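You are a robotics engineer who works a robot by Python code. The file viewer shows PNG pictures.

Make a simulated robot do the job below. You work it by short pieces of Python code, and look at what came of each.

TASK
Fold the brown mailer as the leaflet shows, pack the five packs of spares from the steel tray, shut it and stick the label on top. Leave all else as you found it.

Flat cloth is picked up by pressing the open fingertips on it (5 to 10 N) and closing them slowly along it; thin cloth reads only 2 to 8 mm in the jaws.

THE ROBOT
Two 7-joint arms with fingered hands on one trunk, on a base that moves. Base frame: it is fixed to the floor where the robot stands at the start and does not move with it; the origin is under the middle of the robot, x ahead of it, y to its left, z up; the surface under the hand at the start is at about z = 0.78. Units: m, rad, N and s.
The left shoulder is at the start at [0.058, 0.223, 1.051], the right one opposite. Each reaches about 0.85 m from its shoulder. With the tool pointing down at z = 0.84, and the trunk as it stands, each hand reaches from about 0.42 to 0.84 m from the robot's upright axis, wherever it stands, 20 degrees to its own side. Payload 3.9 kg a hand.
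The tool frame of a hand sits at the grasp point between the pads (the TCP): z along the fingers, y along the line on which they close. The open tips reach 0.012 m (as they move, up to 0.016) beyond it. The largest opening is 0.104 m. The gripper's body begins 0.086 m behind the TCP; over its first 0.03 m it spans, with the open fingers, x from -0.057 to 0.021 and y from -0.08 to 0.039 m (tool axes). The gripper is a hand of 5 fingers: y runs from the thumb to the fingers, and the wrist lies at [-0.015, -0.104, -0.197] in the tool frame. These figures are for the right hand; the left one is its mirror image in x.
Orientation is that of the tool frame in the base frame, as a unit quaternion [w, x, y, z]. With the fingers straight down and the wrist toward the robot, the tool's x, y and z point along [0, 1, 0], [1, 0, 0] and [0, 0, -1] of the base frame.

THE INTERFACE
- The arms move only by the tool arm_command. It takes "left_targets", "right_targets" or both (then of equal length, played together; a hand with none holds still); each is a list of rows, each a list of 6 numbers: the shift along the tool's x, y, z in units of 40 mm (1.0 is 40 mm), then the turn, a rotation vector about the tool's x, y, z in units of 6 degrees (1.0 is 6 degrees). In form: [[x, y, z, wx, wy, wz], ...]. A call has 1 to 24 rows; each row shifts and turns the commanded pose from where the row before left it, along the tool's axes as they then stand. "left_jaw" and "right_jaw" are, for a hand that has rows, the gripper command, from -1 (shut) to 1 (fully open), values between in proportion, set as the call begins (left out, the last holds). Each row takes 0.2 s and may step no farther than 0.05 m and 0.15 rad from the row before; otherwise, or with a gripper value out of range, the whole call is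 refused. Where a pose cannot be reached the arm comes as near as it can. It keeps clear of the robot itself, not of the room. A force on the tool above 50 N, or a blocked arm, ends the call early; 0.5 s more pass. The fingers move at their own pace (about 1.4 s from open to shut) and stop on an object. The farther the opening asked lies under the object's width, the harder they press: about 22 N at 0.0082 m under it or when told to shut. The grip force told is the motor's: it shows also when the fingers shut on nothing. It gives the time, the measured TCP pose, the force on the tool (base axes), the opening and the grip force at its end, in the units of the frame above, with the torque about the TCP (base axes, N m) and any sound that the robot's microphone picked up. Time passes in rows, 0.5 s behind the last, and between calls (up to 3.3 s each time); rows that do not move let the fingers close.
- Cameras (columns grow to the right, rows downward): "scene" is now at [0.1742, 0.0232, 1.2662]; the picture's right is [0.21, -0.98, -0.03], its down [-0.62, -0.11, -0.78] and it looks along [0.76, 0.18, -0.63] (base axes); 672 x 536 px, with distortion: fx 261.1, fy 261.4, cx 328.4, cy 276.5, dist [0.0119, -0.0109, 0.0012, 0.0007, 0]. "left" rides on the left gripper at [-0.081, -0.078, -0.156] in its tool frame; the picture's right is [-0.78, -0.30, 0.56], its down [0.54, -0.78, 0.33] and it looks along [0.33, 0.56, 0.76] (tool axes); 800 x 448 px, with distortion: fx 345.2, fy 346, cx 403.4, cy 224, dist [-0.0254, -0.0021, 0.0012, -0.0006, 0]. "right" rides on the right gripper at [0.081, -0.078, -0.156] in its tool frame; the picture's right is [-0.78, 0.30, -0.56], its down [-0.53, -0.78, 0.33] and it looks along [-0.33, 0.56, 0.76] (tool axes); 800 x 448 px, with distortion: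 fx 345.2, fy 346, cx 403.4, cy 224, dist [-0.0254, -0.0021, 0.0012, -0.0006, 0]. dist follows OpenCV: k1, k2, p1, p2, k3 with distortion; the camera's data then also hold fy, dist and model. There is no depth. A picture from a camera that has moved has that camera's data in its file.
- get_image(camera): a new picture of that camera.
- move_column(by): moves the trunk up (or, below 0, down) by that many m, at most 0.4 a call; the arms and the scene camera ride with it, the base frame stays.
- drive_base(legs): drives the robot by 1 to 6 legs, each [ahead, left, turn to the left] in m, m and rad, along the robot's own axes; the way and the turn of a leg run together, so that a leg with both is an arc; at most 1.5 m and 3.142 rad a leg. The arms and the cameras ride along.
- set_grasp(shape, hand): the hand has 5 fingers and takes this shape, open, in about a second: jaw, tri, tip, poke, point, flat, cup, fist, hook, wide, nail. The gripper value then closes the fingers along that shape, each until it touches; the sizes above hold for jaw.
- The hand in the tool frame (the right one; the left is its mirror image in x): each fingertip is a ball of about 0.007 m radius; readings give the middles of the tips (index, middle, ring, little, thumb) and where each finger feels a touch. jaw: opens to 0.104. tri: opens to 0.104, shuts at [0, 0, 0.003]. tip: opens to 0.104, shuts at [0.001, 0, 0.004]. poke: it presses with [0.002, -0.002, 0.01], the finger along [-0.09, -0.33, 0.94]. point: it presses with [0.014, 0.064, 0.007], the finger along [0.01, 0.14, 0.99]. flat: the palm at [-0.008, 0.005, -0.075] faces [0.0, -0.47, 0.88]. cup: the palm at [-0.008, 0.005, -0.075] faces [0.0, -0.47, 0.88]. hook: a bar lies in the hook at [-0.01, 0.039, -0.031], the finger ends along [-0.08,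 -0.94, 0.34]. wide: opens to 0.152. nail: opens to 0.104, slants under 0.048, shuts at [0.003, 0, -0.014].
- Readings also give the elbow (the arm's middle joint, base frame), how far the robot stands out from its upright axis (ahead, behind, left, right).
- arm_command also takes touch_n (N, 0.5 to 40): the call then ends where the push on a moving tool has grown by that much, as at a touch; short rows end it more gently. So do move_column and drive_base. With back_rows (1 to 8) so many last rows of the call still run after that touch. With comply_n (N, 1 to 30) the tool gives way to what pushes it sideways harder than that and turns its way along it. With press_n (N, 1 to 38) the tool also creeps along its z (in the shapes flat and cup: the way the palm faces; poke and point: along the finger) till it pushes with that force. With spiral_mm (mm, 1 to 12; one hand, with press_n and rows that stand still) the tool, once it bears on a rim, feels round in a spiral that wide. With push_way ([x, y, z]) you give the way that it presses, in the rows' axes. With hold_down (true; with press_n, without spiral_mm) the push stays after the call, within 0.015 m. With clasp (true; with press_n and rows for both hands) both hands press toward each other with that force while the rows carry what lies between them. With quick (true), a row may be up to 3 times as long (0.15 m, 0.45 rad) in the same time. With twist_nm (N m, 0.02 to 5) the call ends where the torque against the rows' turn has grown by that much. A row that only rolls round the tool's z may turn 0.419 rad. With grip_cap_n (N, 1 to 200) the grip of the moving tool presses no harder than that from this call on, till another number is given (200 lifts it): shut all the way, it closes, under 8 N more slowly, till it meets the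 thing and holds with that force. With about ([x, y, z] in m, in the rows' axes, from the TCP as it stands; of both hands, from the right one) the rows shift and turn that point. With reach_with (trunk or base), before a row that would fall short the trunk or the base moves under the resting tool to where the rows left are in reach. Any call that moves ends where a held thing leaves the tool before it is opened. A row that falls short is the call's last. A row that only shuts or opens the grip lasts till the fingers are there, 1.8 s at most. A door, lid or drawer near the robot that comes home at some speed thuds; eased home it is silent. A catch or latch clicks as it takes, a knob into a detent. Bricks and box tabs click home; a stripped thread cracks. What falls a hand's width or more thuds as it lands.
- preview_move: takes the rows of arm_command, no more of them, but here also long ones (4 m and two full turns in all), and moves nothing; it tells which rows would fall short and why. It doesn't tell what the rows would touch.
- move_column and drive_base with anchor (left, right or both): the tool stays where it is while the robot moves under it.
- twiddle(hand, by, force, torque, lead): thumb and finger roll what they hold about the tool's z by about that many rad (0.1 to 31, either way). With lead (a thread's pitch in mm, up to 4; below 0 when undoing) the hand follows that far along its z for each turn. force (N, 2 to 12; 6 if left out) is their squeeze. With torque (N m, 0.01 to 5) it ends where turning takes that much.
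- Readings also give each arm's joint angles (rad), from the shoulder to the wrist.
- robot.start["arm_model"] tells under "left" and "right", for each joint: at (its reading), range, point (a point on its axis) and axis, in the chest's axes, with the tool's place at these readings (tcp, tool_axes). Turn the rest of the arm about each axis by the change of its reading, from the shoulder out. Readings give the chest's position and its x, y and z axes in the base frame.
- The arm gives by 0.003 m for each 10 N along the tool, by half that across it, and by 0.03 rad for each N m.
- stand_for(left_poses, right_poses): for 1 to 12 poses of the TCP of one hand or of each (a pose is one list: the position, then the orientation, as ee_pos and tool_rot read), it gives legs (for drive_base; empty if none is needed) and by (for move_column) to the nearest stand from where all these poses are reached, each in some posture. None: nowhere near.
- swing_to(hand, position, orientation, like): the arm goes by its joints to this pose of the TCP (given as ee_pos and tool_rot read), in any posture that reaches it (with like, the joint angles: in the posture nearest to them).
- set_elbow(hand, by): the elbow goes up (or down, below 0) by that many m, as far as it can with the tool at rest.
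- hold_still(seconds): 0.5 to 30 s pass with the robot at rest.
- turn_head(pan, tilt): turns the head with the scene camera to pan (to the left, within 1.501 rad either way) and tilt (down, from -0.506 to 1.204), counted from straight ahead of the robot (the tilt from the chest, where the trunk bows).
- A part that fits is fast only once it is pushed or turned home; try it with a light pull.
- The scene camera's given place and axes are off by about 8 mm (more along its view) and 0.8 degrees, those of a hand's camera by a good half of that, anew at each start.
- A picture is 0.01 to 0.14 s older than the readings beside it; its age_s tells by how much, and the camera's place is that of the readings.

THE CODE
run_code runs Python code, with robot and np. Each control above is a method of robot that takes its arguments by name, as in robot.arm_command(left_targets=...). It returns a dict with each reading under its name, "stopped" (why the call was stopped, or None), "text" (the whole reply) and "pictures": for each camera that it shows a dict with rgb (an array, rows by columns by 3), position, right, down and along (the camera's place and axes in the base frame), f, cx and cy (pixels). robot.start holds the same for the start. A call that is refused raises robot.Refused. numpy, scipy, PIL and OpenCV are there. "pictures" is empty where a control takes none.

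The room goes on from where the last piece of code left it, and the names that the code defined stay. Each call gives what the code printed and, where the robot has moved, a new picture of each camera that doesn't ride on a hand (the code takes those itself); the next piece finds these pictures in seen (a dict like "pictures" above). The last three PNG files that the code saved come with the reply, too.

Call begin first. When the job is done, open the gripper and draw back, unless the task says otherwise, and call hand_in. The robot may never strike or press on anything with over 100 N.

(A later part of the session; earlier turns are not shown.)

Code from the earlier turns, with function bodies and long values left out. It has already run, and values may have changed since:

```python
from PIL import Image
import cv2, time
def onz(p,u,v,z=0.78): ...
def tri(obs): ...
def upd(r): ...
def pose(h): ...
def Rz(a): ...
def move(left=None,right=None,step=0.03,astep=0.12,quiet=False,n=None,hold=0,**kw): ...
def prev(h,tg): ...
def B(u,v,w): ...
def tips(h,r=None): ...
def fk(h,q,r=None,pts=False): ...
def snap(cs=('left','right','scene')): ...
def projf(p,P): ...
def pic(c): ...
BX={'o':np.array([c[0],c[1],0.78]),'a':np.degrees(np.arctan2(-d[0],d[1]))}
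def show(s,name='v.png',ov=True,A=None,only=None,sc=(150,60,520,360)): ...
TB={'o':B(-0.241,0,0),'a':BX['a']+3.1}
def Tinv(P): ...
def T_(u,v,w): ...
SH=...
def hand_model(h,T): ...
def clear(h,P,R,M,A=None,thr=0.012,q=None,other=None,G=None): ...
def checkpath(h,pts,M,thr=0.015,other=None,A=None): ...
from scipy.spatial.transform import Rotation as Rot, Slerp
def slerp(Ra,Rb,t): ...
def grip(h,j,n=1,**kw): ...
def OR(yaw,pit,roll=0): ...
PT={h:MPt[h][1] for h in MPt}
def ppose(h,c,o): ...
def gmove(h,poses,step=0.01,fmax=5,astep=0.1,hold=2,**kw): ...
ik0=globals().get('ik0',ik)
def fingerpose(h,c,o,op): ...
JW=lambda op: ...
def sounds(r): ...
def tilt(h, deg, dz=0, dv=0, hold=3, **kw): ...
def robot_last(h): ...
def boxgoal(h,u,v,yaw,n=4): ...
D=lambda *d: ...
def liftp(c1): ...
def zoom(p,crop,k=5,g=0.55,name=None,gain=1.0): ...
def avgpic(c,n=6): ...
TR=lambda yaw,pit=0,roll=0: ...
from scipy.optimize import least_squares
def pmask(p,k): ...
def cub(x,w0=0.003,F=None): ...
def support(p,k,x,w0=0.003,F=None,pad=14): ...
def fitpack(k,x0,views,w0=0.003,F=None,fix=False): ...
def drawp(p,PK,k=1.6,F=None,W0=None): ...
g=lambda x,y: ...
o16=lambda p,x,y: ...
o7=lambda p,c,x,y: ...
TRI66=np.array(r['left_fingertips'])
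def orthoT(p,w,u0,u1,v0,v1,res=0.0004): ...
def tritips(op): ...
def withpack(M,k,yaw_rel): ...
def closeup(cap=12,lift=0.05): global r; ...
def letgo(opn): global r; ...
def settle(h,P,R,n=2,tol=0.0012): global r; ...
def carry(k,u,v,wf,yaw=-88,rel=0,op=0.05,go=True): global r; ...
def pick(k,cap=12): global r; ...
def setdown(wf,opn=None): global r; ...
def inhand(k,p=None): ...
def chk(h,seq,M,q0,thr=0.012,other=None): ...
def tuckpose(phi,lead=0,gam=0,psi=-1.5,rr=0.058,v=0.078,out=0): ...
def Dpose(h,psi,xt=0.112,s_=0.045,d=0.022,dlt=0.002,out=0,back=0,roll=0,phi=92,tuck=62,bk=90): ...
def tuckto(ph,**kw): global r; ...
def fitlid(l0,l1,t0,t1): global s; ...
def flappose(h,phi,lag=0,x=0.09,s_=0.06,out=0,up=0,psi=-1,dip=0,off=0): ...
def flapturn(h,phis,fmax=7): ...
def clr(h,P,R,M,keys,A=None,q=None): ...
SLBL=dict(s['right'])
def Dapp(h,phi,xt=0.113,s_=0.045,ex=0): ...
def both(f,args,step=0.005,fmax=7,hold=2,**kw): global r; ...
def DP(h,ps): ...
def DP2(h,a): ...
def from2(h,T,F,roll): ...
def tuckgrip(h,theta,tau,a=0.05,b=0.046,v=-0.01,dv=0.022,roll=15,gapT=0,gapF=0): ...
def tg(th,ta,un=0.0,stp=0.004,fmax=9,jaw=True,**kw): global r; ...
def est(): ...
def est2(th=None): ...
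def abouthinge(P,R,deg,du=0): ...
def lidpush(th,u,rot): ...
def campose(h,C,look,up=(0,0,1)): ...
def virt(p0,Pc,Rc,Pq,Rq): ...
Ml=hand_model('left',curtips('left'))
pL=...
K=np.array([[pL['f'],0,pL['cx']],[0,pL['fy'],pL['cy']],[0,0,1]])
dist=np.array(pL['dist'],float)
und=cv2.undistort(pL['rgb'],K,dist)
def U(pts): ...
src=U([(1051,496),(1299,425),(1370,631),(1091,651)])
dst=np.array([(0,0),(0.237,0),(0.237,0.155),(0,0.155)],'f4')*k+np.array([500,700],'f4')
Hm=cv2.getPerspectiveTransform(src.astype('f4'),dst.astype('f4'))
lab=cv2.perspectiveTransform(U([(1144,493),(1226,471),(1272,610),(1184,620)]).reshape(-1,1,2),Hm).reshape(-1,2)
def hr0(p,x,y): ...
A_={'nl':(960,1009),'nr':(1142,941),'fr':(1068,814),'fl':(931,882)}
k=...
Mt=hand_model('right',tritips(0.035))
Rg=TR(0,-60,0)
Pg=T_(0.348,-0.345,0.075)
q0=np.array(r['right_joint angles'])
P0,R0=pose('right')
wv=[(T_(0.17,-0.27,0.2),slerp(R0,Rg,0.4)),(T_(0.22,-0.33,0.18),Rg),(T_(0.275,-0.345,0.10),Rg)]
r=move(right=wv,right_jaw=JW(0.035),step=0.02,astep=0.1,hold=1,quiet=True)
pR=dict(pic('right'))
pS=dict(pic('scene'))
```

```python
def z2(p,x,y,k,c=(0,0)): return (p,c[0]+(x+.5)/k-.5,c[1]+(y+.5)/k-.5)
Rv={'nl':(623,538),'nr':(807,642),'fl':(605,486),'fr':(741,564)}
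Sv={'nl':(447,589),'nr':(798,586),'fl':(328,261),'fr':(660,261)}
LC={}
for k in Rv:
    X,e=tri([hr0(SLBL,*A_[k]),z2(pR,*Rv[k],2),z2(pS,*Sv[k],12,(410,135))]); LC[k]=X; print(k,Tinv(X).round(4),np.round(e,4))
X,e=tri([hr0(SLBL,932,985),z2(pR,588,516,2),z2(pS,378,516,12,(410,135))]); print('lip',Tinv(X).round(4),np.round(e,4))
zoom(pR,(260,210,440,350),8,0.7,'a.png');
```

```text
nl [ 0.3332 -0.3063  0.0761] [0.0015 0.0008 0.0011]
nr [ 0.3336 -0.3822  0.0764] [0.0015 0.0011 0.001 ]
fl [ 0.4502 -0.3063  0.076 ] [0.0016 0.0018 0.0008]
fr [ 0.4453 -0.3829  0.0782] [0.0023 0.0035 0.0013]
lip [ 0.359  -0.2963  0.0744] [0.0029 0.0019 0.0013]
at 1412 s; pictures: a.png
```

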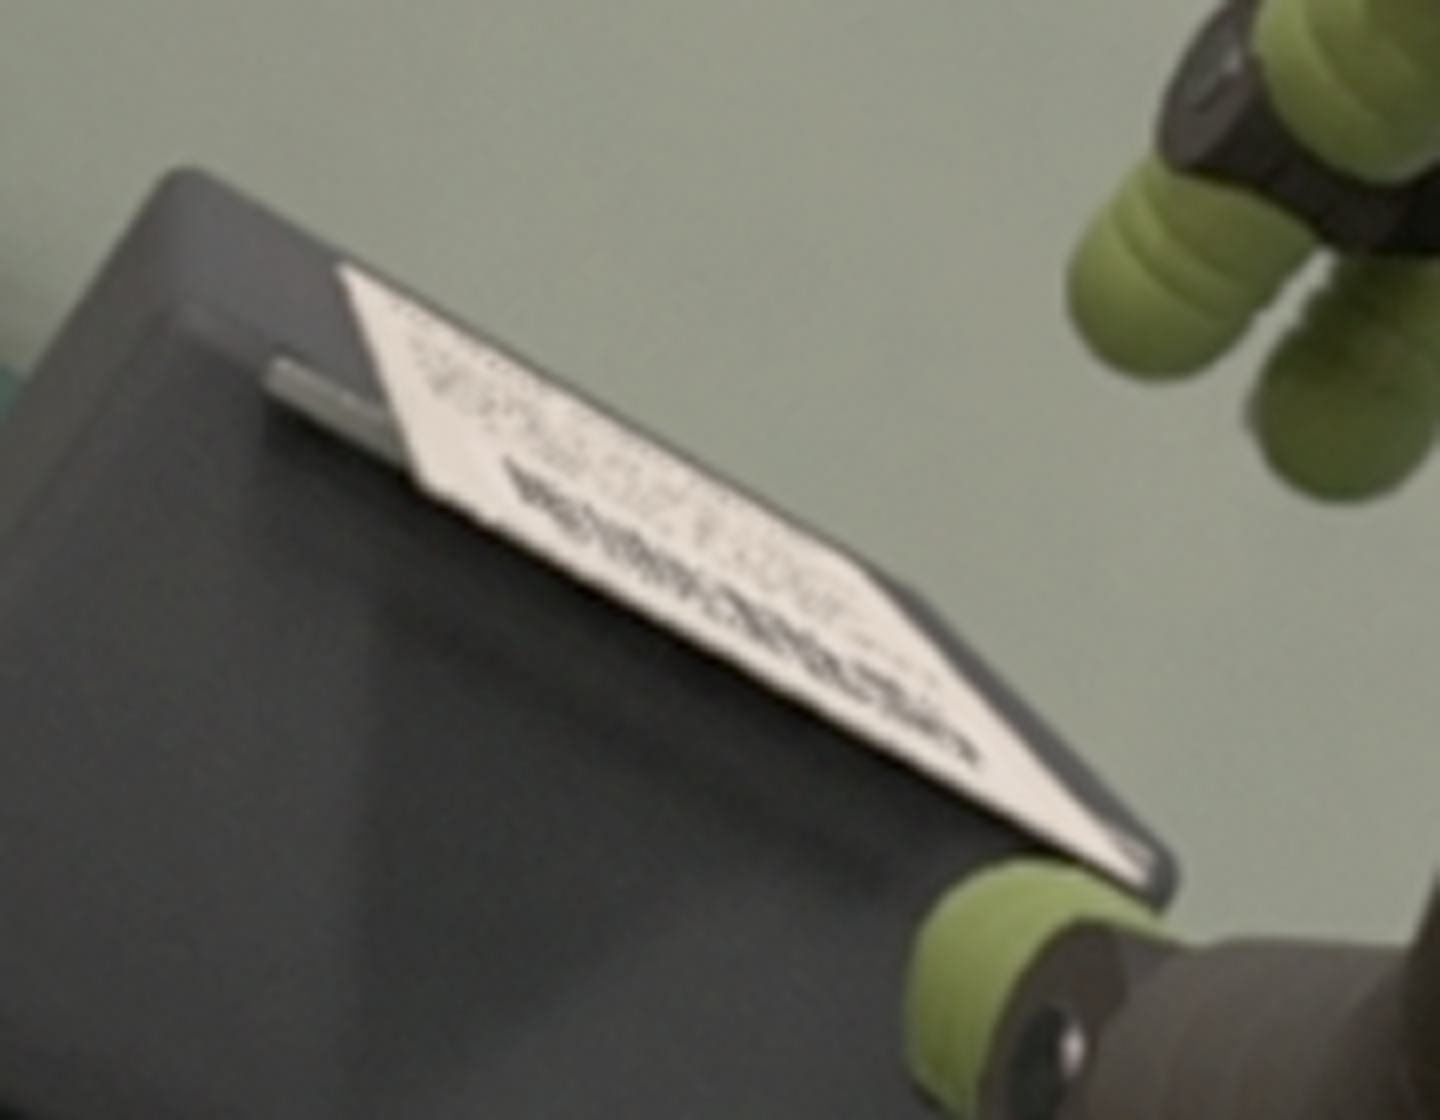

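```python
Rg=TR(0,-62,0); Pg=T_(0.348,-0.3443,0.076)-0.003*Rg[:,2]
q,e1,e2=ik0('right',Pg,Rg,np.array(r['right_joint angles'])); print(q.round(2),clear('right',Pg,Rg,Mt,q=q,thr=0.03))
r=gmove('right',[(Pg+Rz(TB['a'])@np.array([-0.035,0,0.002]),Rg)],step=0.01,fmax=3,right_jaw=JW(0.026))
print(settle('right',Pg+Rz(TB['a'])@np.array([-0.035,0,0.002]),Rg))
r=gmove('right',[(Pg,Rg)],step=0.005,fmax=2); print(settle('right',Pg,Rg,tol=0.0008),[Tinv(t).round(4) for t in tips('right',r)[[0,1,4]]])
r=grip('right',JW(0.01),1); print([Tinv(t).round(4) for t in tips('right',r)[[0,1,4]]])
pR=dict(pic('right')); zoom(pR,(250,170,550,400),5,0.7,'a.png');
```

```text
[ 0.5   0.34 -0.05  1.27 -0.64  0.07  0.98] thumb3/label:11 middle3/dispenser:16 forearm/table:23
ok  idx [ 0.1986 -0.3457  0.0931] thb [ 0.179 -0.353  0.059] Fbox [-1.3 -0.4 -0.4] touch [] []
[-0.0009 -0.001   0.0001]
ok  idx [ 0.235  -0.3478  0.0908] thb [ 0.215 -0.355  0.057] Fbox [ 0.3 -0.7 -0.1] touch [] []
[-0.0004 -0.0001 -0.0004] [array([ 0.3568, -0.3365,  0.0906]), array([ 0.3581, -0.3536,  0.0924]), array([ 0.3372, -0.3448,  0.0567])]
r tcp [ 0.2236 -0.3561  0.0768] idx [ 0.2295 -0.3481  0.0827] thb [ 0.2206 -0.3554  0.0687] F [ 0.  -0.  -0.1]  {'right_touch': [[0.0079, 0.002, 0.0055], [-0.0086, 0.0021, 0.0057], None, None, [0.0012, -0.0027, -0.003]], 'stops so far': '1, the hardest at 52 N'}
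None None [[0.0079, 0.002, 0.0055], [-0.0086, 0.0021, 0.0057], None, None, [0.0012, -0.0027, -0.003]]
[array([ 0.3514, -0.337 ,  0.0827]), array([ 0.3518, -0.3543,  0.0832]), array([ 0.3428, -0.3445,  0.0687])]
at 1421 s; pictures: scene, a.png
```

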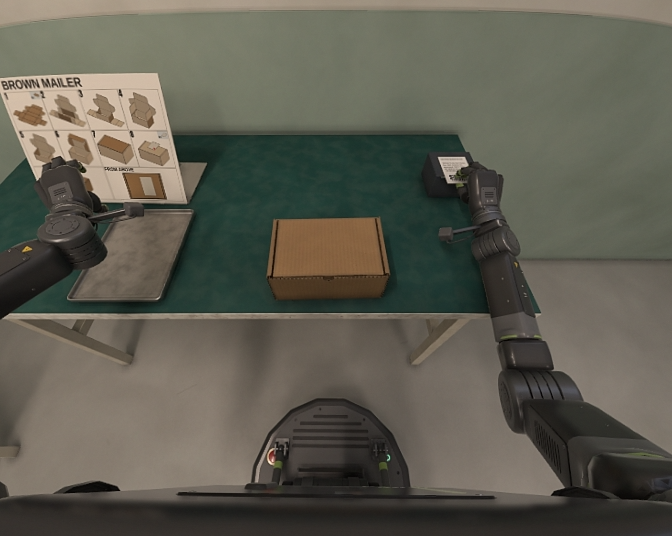

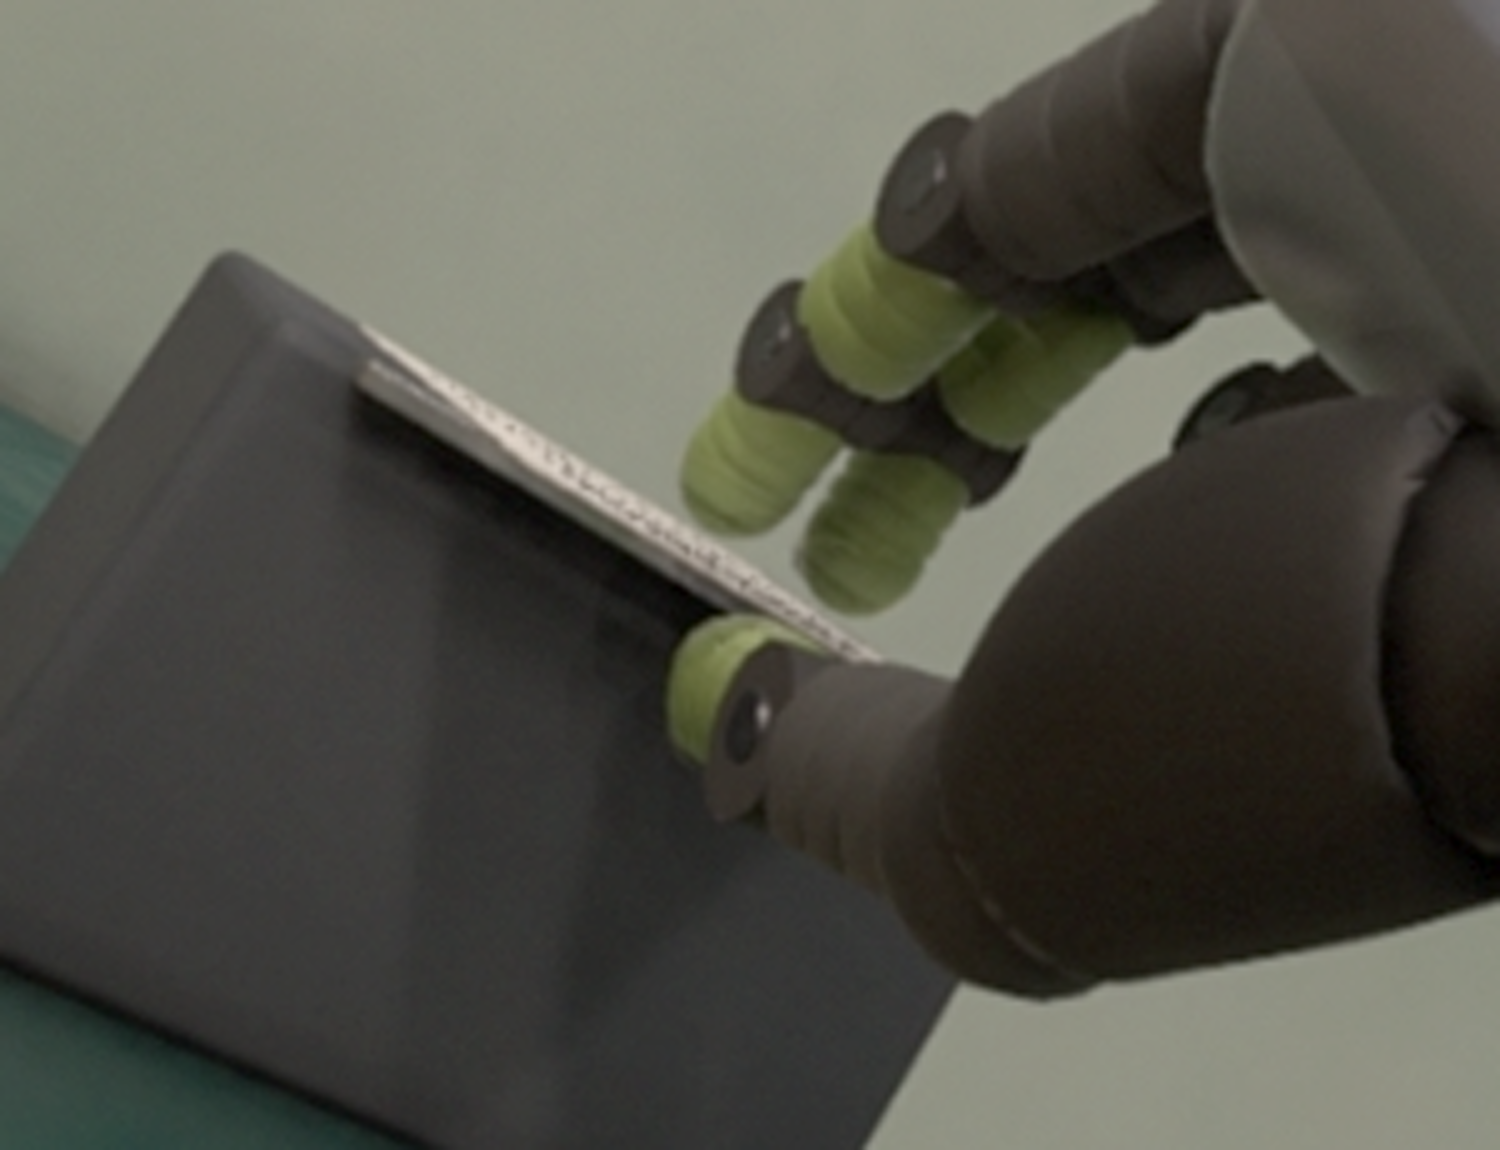

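```python
print(r['right_opening'], r['text'][:1500])
r=grip('right',-1,1,grip_cap_n=8); print(r['right_opening'],[Tinv(t).round(4) for t in tips('right',r)[[0,1,4]]])
r=upd(robot.hold_still(seconds=0.6)); print(r['right_opening'],r.get('right_touch'),r.get('right_mean force'),[k for k in r if 'grip' in k], r.get('right_grip_force'))
pR=dict(pic('right')); zoom(pR,(250,170,550,400),5,0.7,'a.png');
```

```text
0.0113 time: 1421.1
left_ee_pos: [0.6411, 0.7479, 0.918]
left_tool_rot: [0.235, 0.501, 0.756, 0.35]
left_contact_force: [-0.6, 1.2, 0.0]
left_mean force: [0.04, 0.03, 0.05]
left_wrist_torque: [0.02, -0.01, 0.01]
left_opening: 0.0687
left_finger_force: 0.1
left_shape: jaw
left_fingertips: [[-0.0056, 0.0423, 0.0041], [0.0108, 0.0416, 0.0041], [0.0268, 0.0418, 0.0001], [0.0418, 0.0442, -0.0135], [-0.0003, -0.0426, 0.0028]]
left_joint angles: [0.799, 1.258, -0.99, 1.703, -0.354, -0.972, 1.798]
left_elbow: [0.1762, 0.8206, 1.0363]
right_ee_pos: [0.5988, -0.1339, 0.8568]
right_tool_rot: [0.394, 0.657, 0.552, 0.329]
right_contact_force: [0.1, 0.0, -1.2]
right_mean force: [0.01, -0.04, -0.11]
right_wrist_torque: [-0.02, -0.03, 0.02]
right_opening: 0.0113
right_finger_force: 0.0
right_shape: tri
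right_fingertips: [[0.0082, 0.0079, 0.0021], [-0.0091, 0.0085, 0.0024], [-0.0246, -0.0072, -0.0568], [-0.0359, -0.0077, -0.0637], [0.0007, -0.0085, 0.0012]]
right_touch: [[0.0079, 0.002, 0.0055], [-0.0086, 0.0021, 0.0057], -, -, [0.0012, -0.0027, -0.003]]
right_joint angles: [0.499, 0.339, -0.049, 1.281, -0.661, 0.061, 0.998]
right_elbow: [0.0827, -0.0365, 0.8418]
right joints allow a turn about the tool's z of: [0.873, -5.061]
trunk travel left (down, up): [-0.236, 0.156]
robot x, y, heading: [-0.0341, 0.3176, -0.175]
stands out: [0.72, 0.4, 0.6, 0.403]
chest position: [-0.0391, 0.323, 1.1193]
chest axes: [[0.9808, -0.1736, -0.0892], [0.1742, 0.9847, -0.0009], [0.088, -0.0146, 0.996]]
head pan, tilt
r tcp [ 0.2232 -0.3556  0.0786] idx [ 0.2308 -0.3471  0.0831] thb [ 0.2228 -0.3557  0.0696] F [-0.1  0.3  0. ]  {'right_touch': [[0.0089, 0.0025, 0.0075], [-0.0064, 0.0024, 0.0095], None, None, [0.0004, -0.0067, -0.0073]], 'stops so far': '1, the hardest at 52 N'}
None None [[0.0089, 0.0025, 0.0075], [-0.0064, 0.0024, 0.0095], None, None, [0.0004, -0.0067, -0.0073]]
0.0 [array([ 0.3527, -0.3359,  0.0831]), array([ 0.3525, -0.3543,  0.0828]), array([ 0.345 , -0.3448,  0.0696])]
0.0 [[0.0078, 0.0025, 0.0059], [-0.0062, 0.0061, 0.0101], None, None, [-0.0001, -0.004, -0.0072]] [-0.21, 0.06, 1.4] [] None
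at 1423 s; pictures: scene, a.png
```

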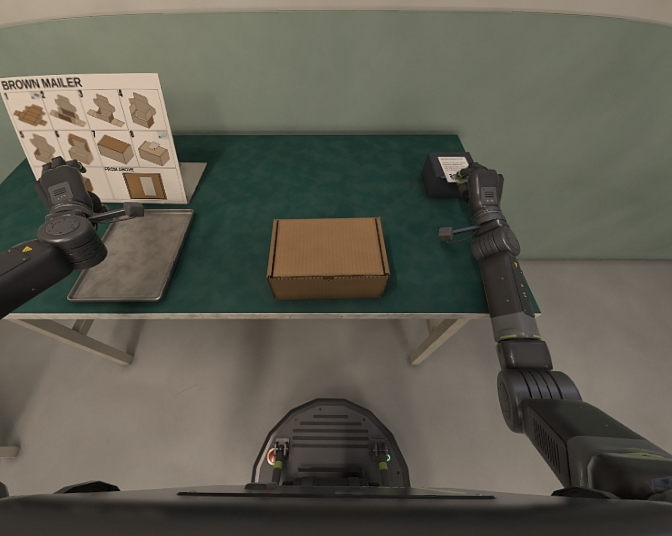

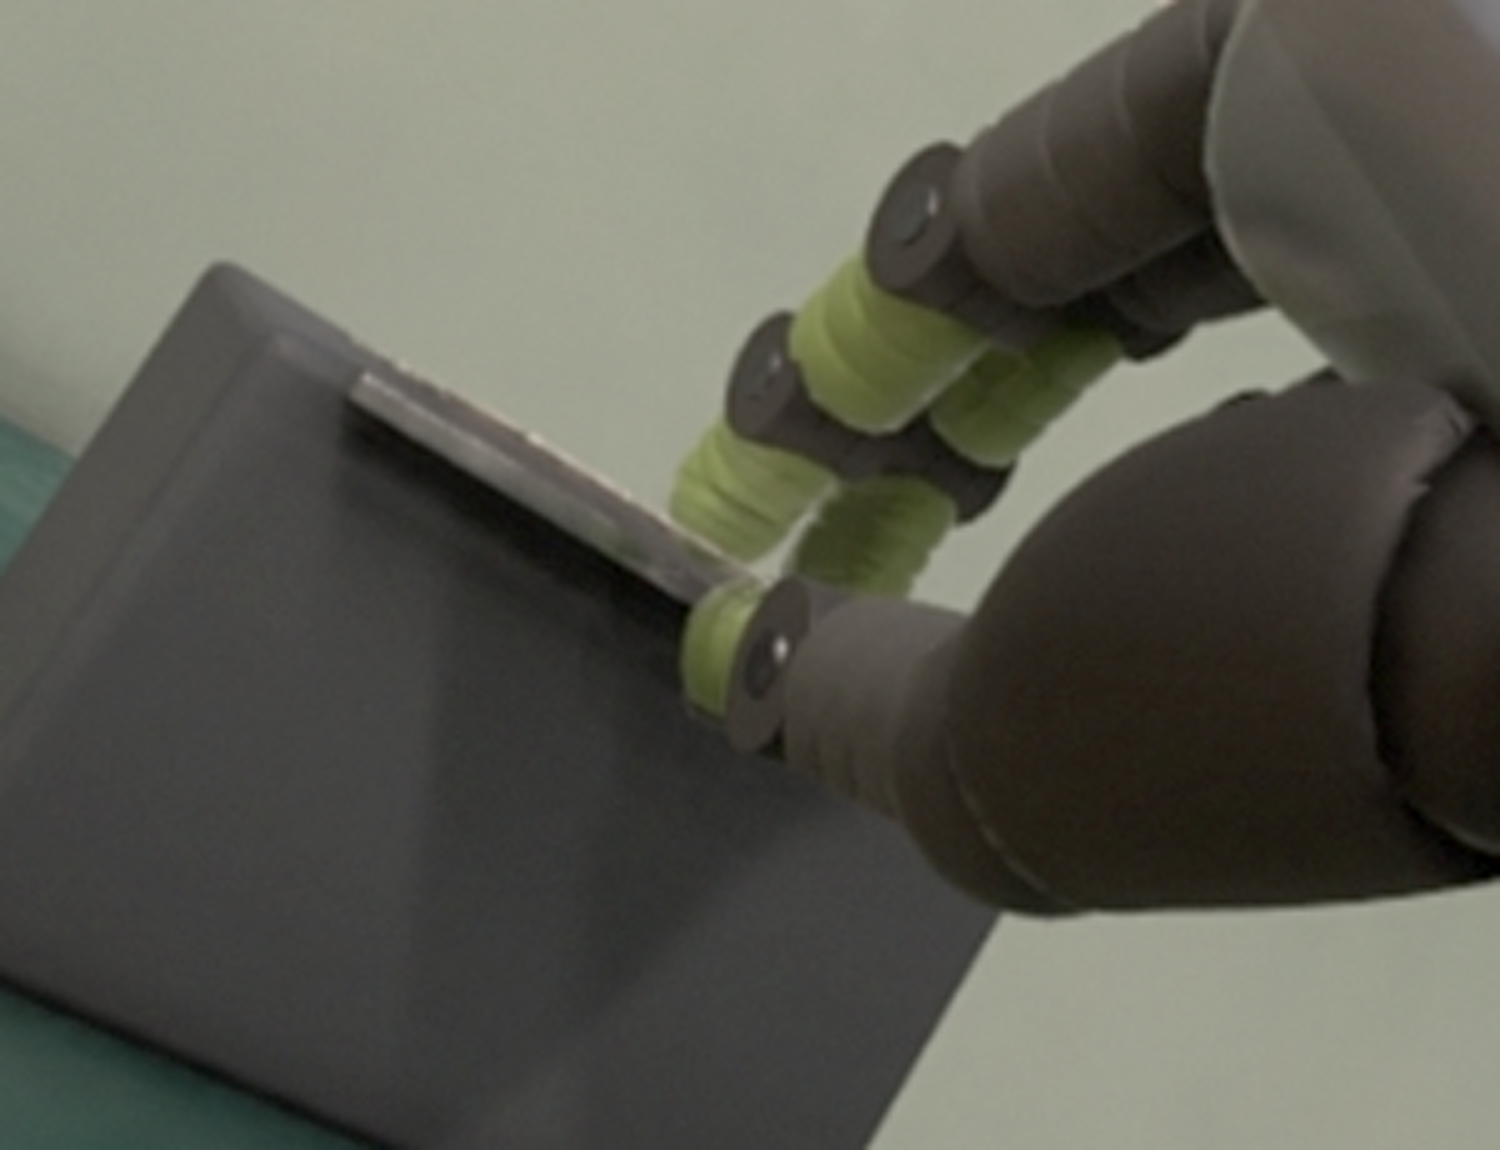

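```python
P0,R0=pose('right'); DT=lambda a,b,c: Rz(TB['a'])@np.array([a,b,c])
r=gmove('right',[(P0+DT(-0.002,0,0.008),R0),(P0+DT(-0.005,0,0.02),TR(0,-64,0))],step=0.003,astep=0.03,fmax=5); print(r['right_opening'],r.get('right_touch'),r.get('right_mean force'),r['right_finger_force'],sounds(r))
pR=dict(pic('right')); zoom(pR,(250,170,550,400),5,0.7,'a.png'); pS=dict(pic('scene')); zoom(pS,(410,135,510,225),12,0.9,'b.png');
```

```text
ok  idx [ 0.2266 -0.347   0.1018] thb [ 0.219 -0.354  0.091] Fbox [0.1 1.  0.4] touch [0, 1, 4] []
0.0 [[0.0087, 0.0021, 0.0055], [-0.0093, 0.0009, 0.0047], None, None, [-0.0002, 0.0, 0.0013]] [0.16, 0.01, -0.21] 7.5 []
at 1425 s; pictures: scene, a.png, b.png
```

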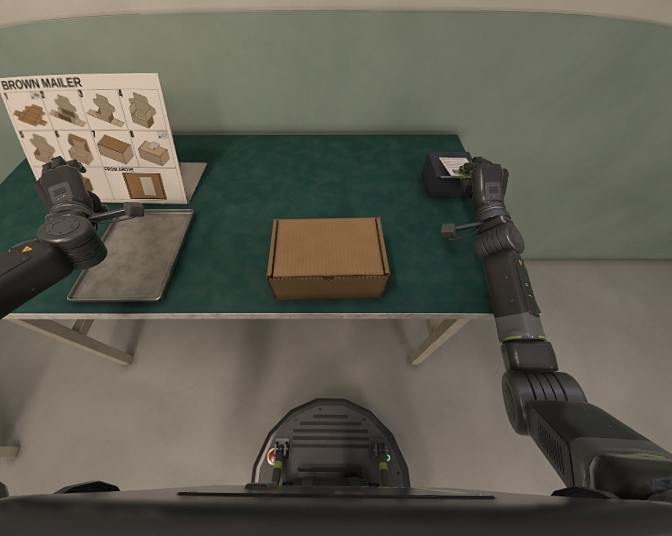

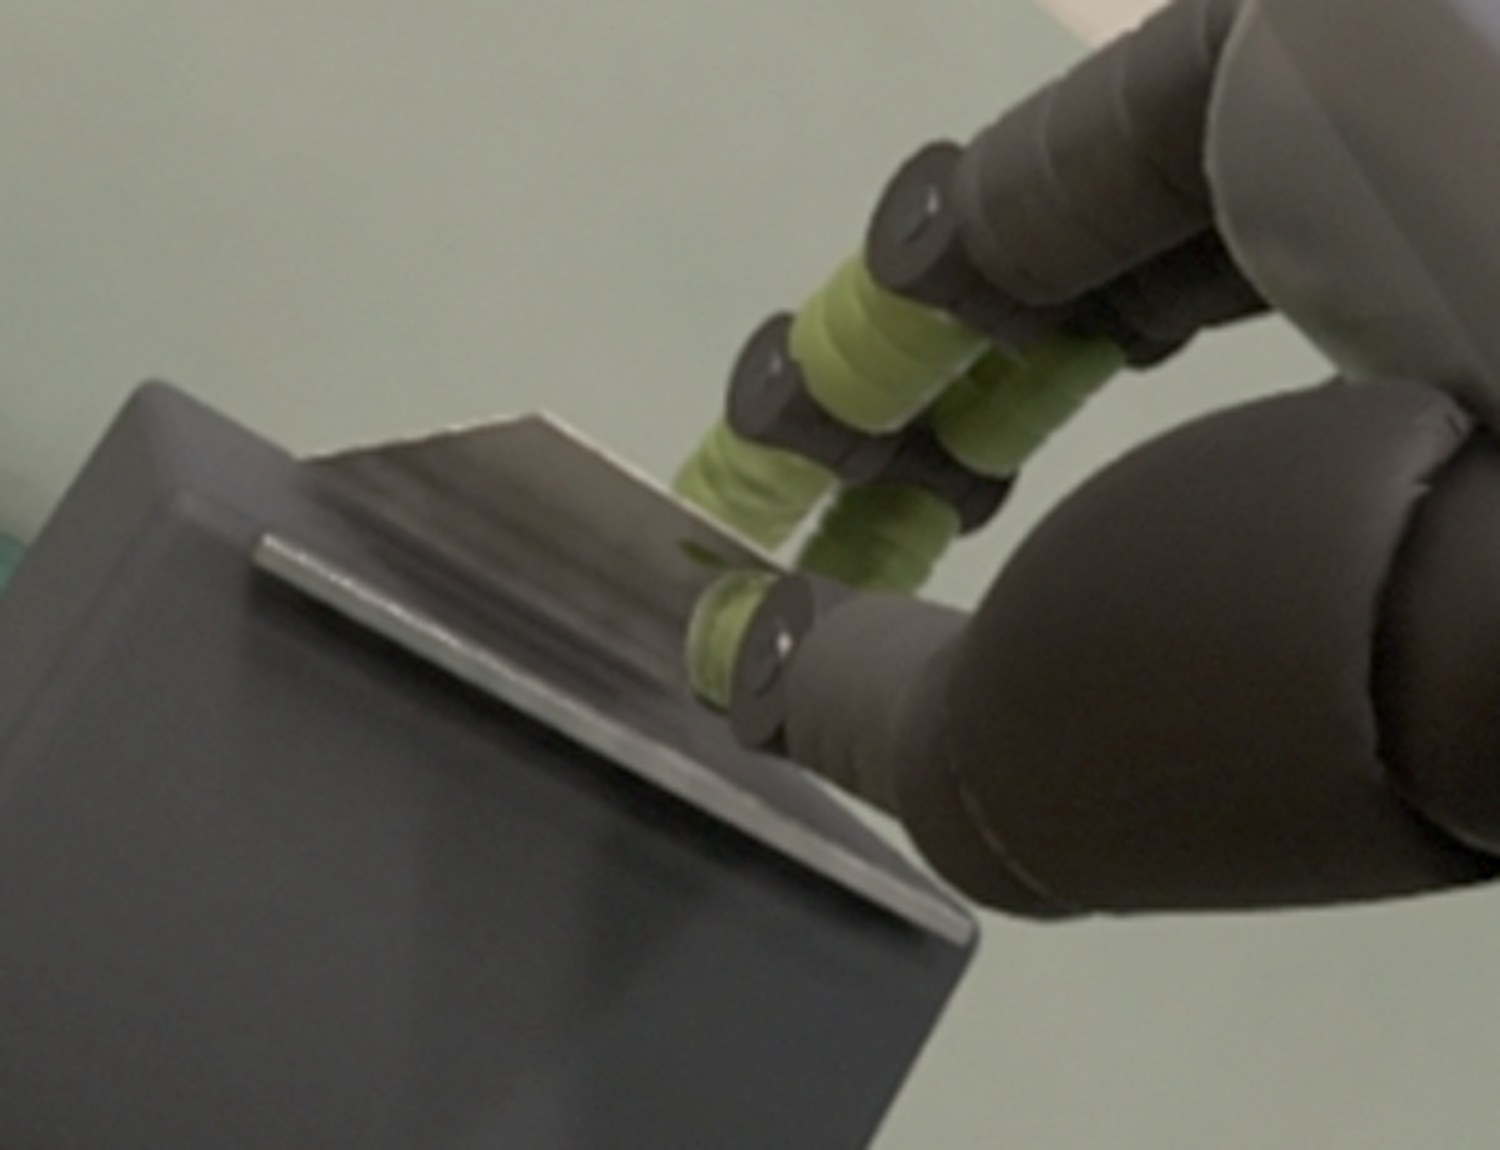

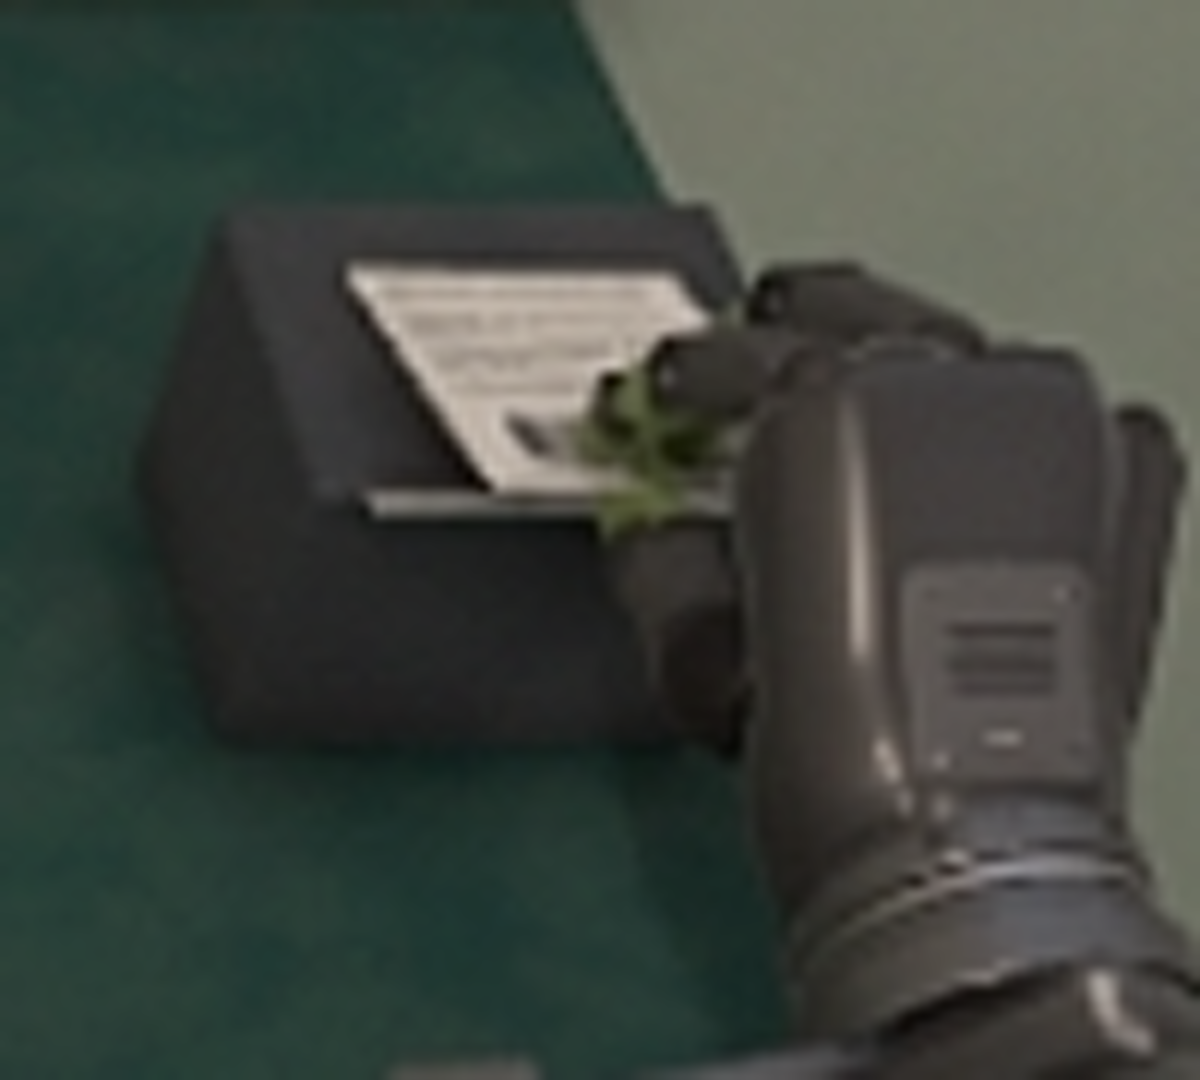

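```python
P0,R0=pose('right')
r=gmove('right',[(P0+DT(-0.004,0,0.035),TR(0,-66,0)),(P0+DT(-0.02,0,0.075),TR(0,-68,0))],step=0.005,astep=0.03,fmax=4); print(r['right_opening'],r.get('right_touch'),r.get('right_mean force'))
pR=dict(pic('right')); Image.fromarray(cv2.resize(pR['rgb'],None,fx=2,fy=2,interpolation=cv2.INTER_CUBIC)).save('a.png'); pS=dict(pic('scene')); zoom(pS,(410,115,530,225),10,0.9,'b.png');
```

```text
ok  idx [ 0.2045 -0.3476  0.1772] thb [ 0.199 -0.355  0.167] Fbox [ 0.4  0.1 -0.2] touch [0, 1, 4] []
0.0 [[0.0086, 0.0018, 0.0028], [-0.0083, 0.0016, 0.0044], None, None, [0.0, 0.0003, 0.0031]] [-0.07, -0.22, -0.04]
at 1429 s; pictures: scene, a.png, b.png
```

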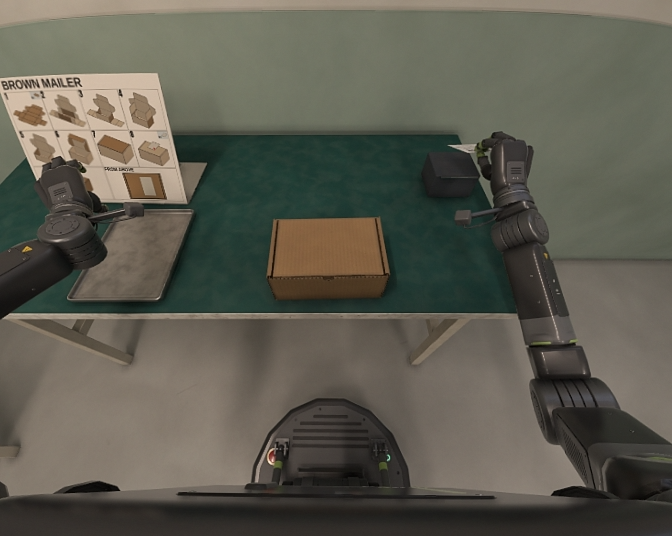

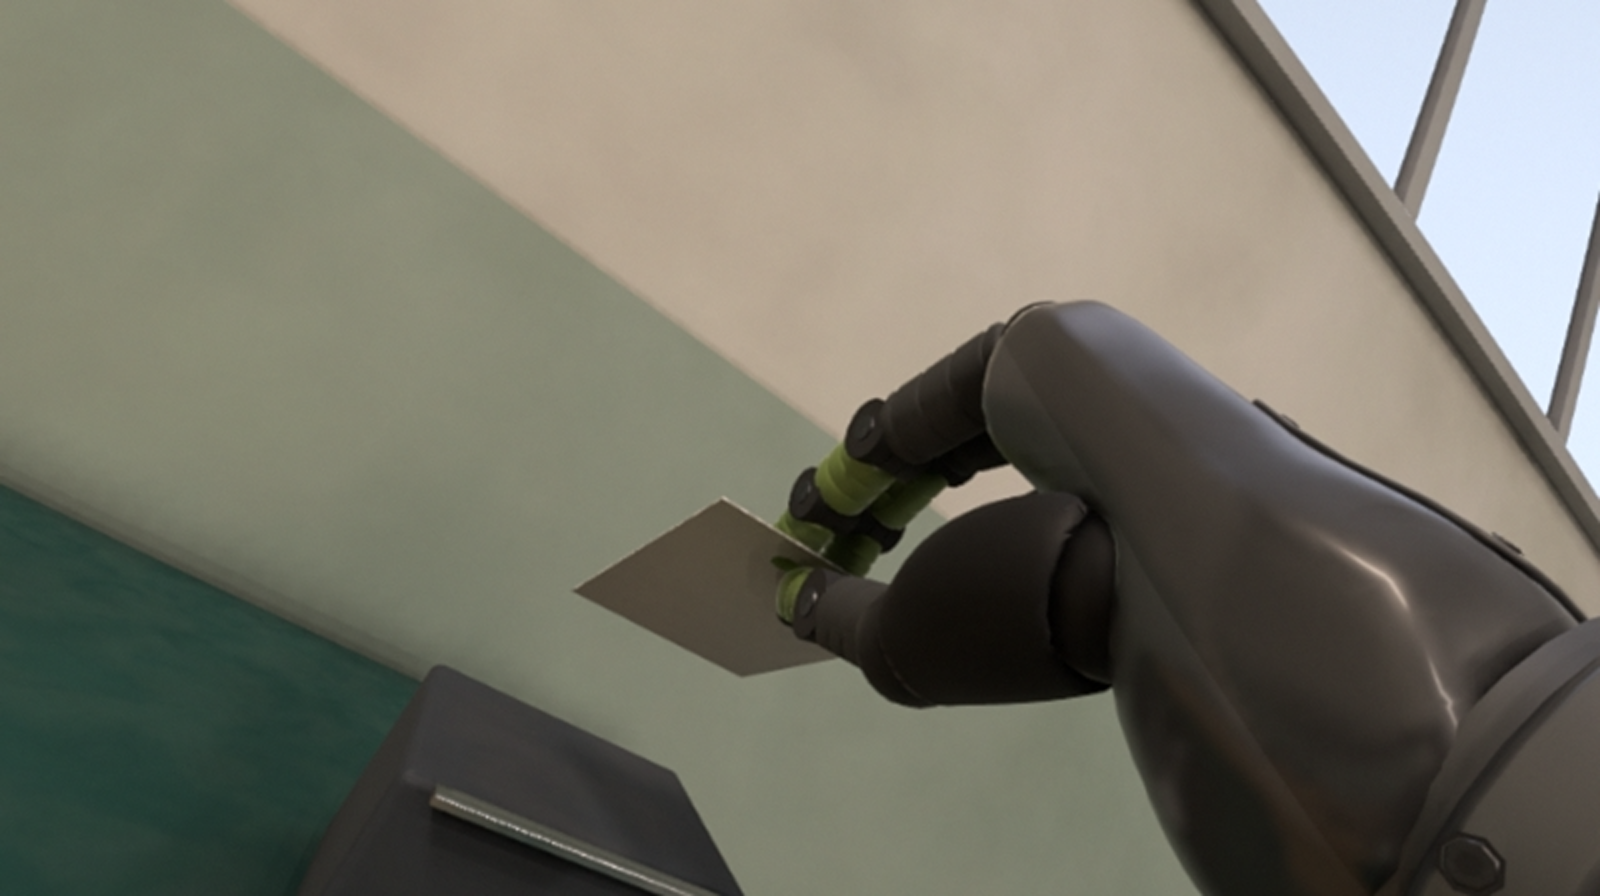

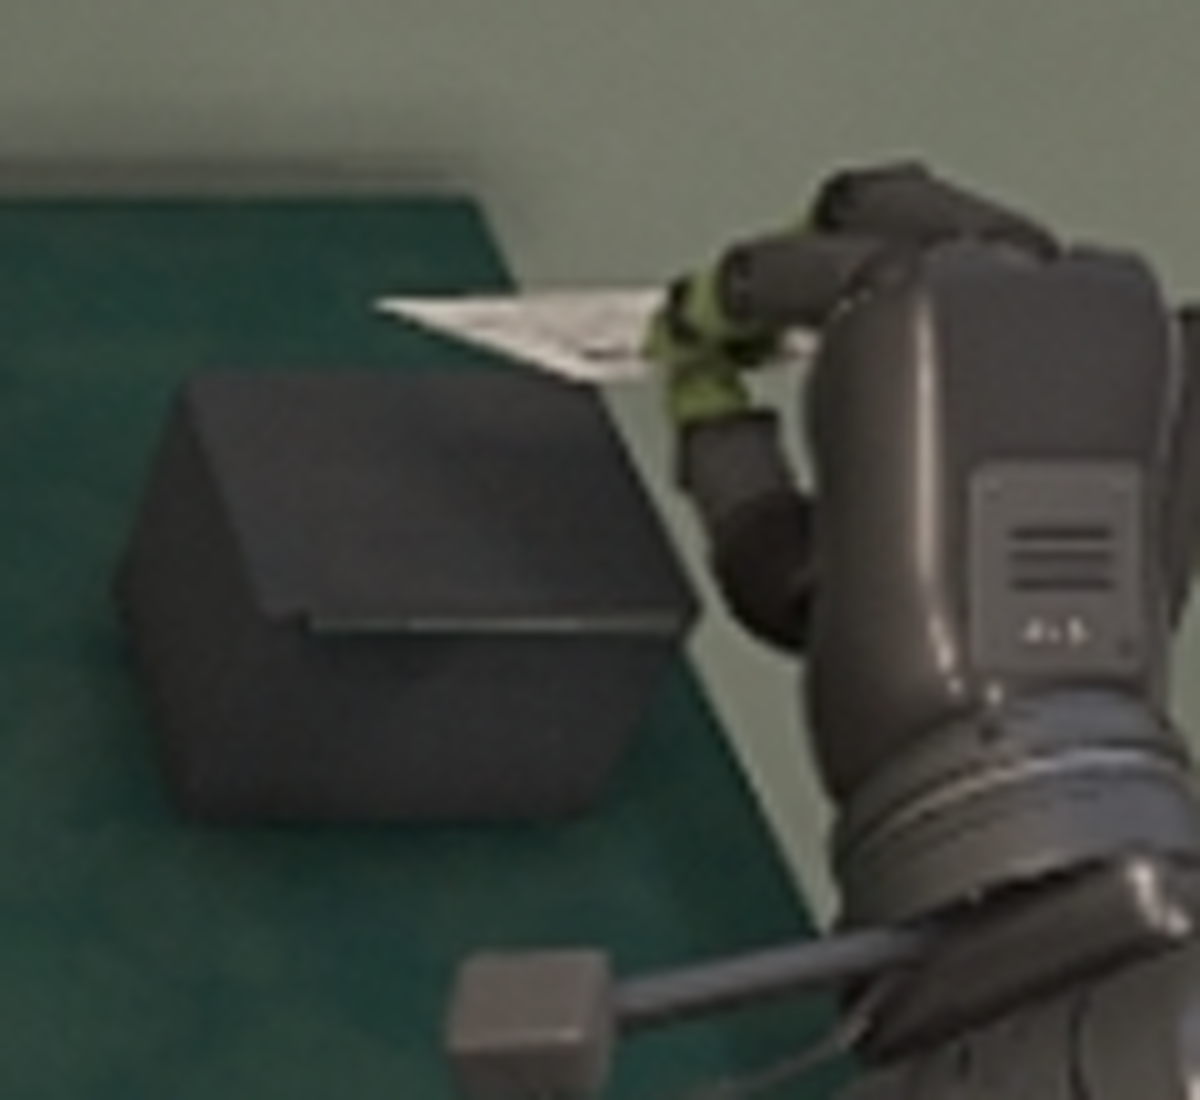

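```python
LW,LL=0.076,0.114
LCN={'nl':(0,LW/2),'nr':(0,-LW/2),'fl':(LL,LW/2),'fr':(LL,-LW/2)}   # label frame: x along, y left, z up
def labpts(x,P,R,ks):
    R0=np.array([[0,1,0],[0,0,1],[1,0,0.]]); Rl=R0@Rot.from_rotvec(x[3:]).as_matrix()
    return np.array([P+R@(x[:3]+Rl@np.array([*LCN[k],0])) for k in ks]),Rl
def fitlab(obs,x0=None):
    def f(x):
        o=[]
        for p,P,R,k,px,py in obs:
            uv,_=projf(p,labpts(x,P,R,[k])[0]); o+=list(uv[0]-[px,py])
        Rl=labpts(x,np.zeros(3),np.eye(3),['nl'])[1]; o.append(1500*Rl[:,2]@(np.array([0,0.0008,0.003])-x[:3])); o+=list(100*(x[:3]-[0,0,-0.009]))
        return np.array(o)
    so=least_squares(f,np.array([0,0,-0.009,0,0,0.]) if x0 is None else x0); print('lab',so.x[:3].round(4),np.degrees(so.x[3:]).round(1),'res',so.fun.round(1)); return so.x
Pn,Rn=pose('right')
ob=[(pR,Pn,Rn,k,*z2(pR,*xy,2)[1:]) for k,xy in {'nl':(723,497),'fl':(572,591),'fr':(743,677)}.items()]+[(pS,Pn,Rn,k,*z2(pS,*xy,10,(410,115))[1:]) for k,xy in {'fl':(365,300),'nl':(588,385)}.items()]
XL=fitlab(ob)
Rp=OR(0,-70); Pp=B(-0.044,-0.019,0.12)
for back,lf in ((0,0),(0.12,0.05),(0.18,0.08),(0.22,0.12),(0.18,0.16)):
    sh=DT(back,-lf,0); q,e1,e2=ik0('right',Pp+sh,Rp,np.array(r['right_joint angles'])); print(back,lf,'R',q.round(2),round(e1,4),'elbow',Tinv(fk('right',q,pts=True)[2][3]-sh).round(2))
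    for o in ((-50,-25,0),(-75,-25,0)):
        Pl,Rl=ppose('left',B(0.047,-0.019,0.1),o)
        for sd in ([0.8,1.25,-0.99,1.68,-0.36,-0.95,1.8],):
            q,e1,e2=ik0('left',Pl+sh,Rl,np.array(sd)); print('      L',o,q.round(2),round(e1,4))
print(PT, SH.keys())
```

```text
lab [ 0.0002  0.001  -0.0094] [-1.5  1.6  0.5] res [ 0.3  0.1 -0.4 -0.  -0.  -0.1  1.5  0.2 -1.6 -0.9  0.2  0.   0.1 -0. ]
0 0 R [-0.02  0.15 -0.85  2.08 -1.65 -0.79  1.4 ] 0.0 elbow [-0.34 -0.26  0.01]
      L (-50, -25, 0) [ 1.5   0.84 -1.82  2.02  0.32 -0.42  1.14] 0.0
      L (-75, -25, 0) [ 1.49  0.79 -1.74  1.65 -0.75  0.41  2.03] 0.0
0.12 0.05 R [ 0.18  0.11 -0.56  1.88 -1.47 -0.54  1.43] 0.0 elbow [-0.4  -0.2   0.01]
      L (-50, -25, 0) [ 1.74  0.45 -2.12  1.5   0.04 -0.14  1.73] 0.0
      L (-75, -25, 0) [ 1.43  0.39 -1.58  0.98 -0.66  0.7   1.87] 0.0
0.18 0.08 R [ 0.31  0.12 -0.48  1.72 -1.44 -0.45  1.52] 0.0 elbow [-0.41 -0.18  0.02]
      L (-50, -25, 0) [ 1.13  0.26 -1.01  1.14  1.14 -0.62 -0.24] 0.0
      L (-75, -25, 0) [ 1.43 -0.   -1.42  0.25 -0.66  0.98  1.67] 0.0032
0.22 0.12 R [ 0.4   0.19 -0.43  1.61 -1.45 -0.4   1.64] 0.0 elbow [-0.43 -0.16  0.03]
      L (-50, -25, 0) [ 1.58  0.08 -1.98  0.77 -0.52  0.21  2.28] 0.0
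      L (-75, -25, 0) [ 1.44 -0.07 -1.51  0.25 -0.59  0.81  1.68] 0.0266
0.18 0.16 R [ 0.2  -0.03 -0.07  1.78 -0.84 -0.03  0.81] 0.0 elbow [-0.45 -0.06  0.01]
      L (-50, -25, 0) [ 1.24  0.1  -1.21  0.99  1.1  -0.51 -0.05] 0.0
      L (-75, -25, 0) [ 1.44 -0.13 -1.48  0.25 -0.65  0.83  1.73] 0.011
{'left': array([-0.0139,  0.0645, -0.0007]), 'right': array([ 0.0139,  0.0628, -0.0001])} dict_keys(['jaw', 'jaw0', 'poke', 'point', 'flat', 'hook', 'nail', 'tip', 'pointR'])
at 1429 s; pictures: none, as the robot has not moved
```

```python
P0,R0=pose('left'); Rl=OR(-60,-15)
wv=[(T_(0.19,0.42,0.2),R0),(T_(0.17,0.3,0.22),slerp(R0,Rl,0.5)),(T_(0.15,0.22,0.22),Rl)]
checkpath('left',wv,Ml,thr=0.025); rr=prev('left',wv)
assert 'every row' in rr['text']
r=move(left=wv,step=0.025,astep=0.12,hold=1,quiet=True); print(r['stopped'],r['left_joint angles'])
r=upd(robot.set_grasp(shape='point',hand='left'))
r=upd(robot.drive_base(legs=[[-0.13,0.06,0.0]])); print(r['stopped'],r['robot x, y, heading'],r.get('right_touch'))
print(Tinv(pose('left')[0]).round(3),Tinv(pose('right')[0]).round(3))
s=snap(); show(s,'v.png',sc=(170,100,500,340))
```

```text
path checked, 0 remarks; end q [ 1.3   1.11 -0.95  1.78  1.84 -1.05 -0.45]
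every row is in reach
left fingertips at the last pose, as now bent (base frame): [[0.509, 0.416, 1.005], [0.525, 0.423, 1.005], [0.539, 0.429, 1.009], [0.553, 0.436, 1.022], [0.484, 0.495, 0.984]]
None [1.349, 1.14, -1.021, 1.785, 1.881, -1.023, -0.469]
None [-0.1522, 0.4086, -0.176] [[0.0094, 0.0008, 0.003], [-0.0095, 0.0009, 0.0033], None, None, [-0.0002, -0.0001, 0.0026]]
[0.02  0.285 0.218] [ 0.191 -0.282  0.171]
at 1438 s; pictures: scene, s_v.png, v.png
```

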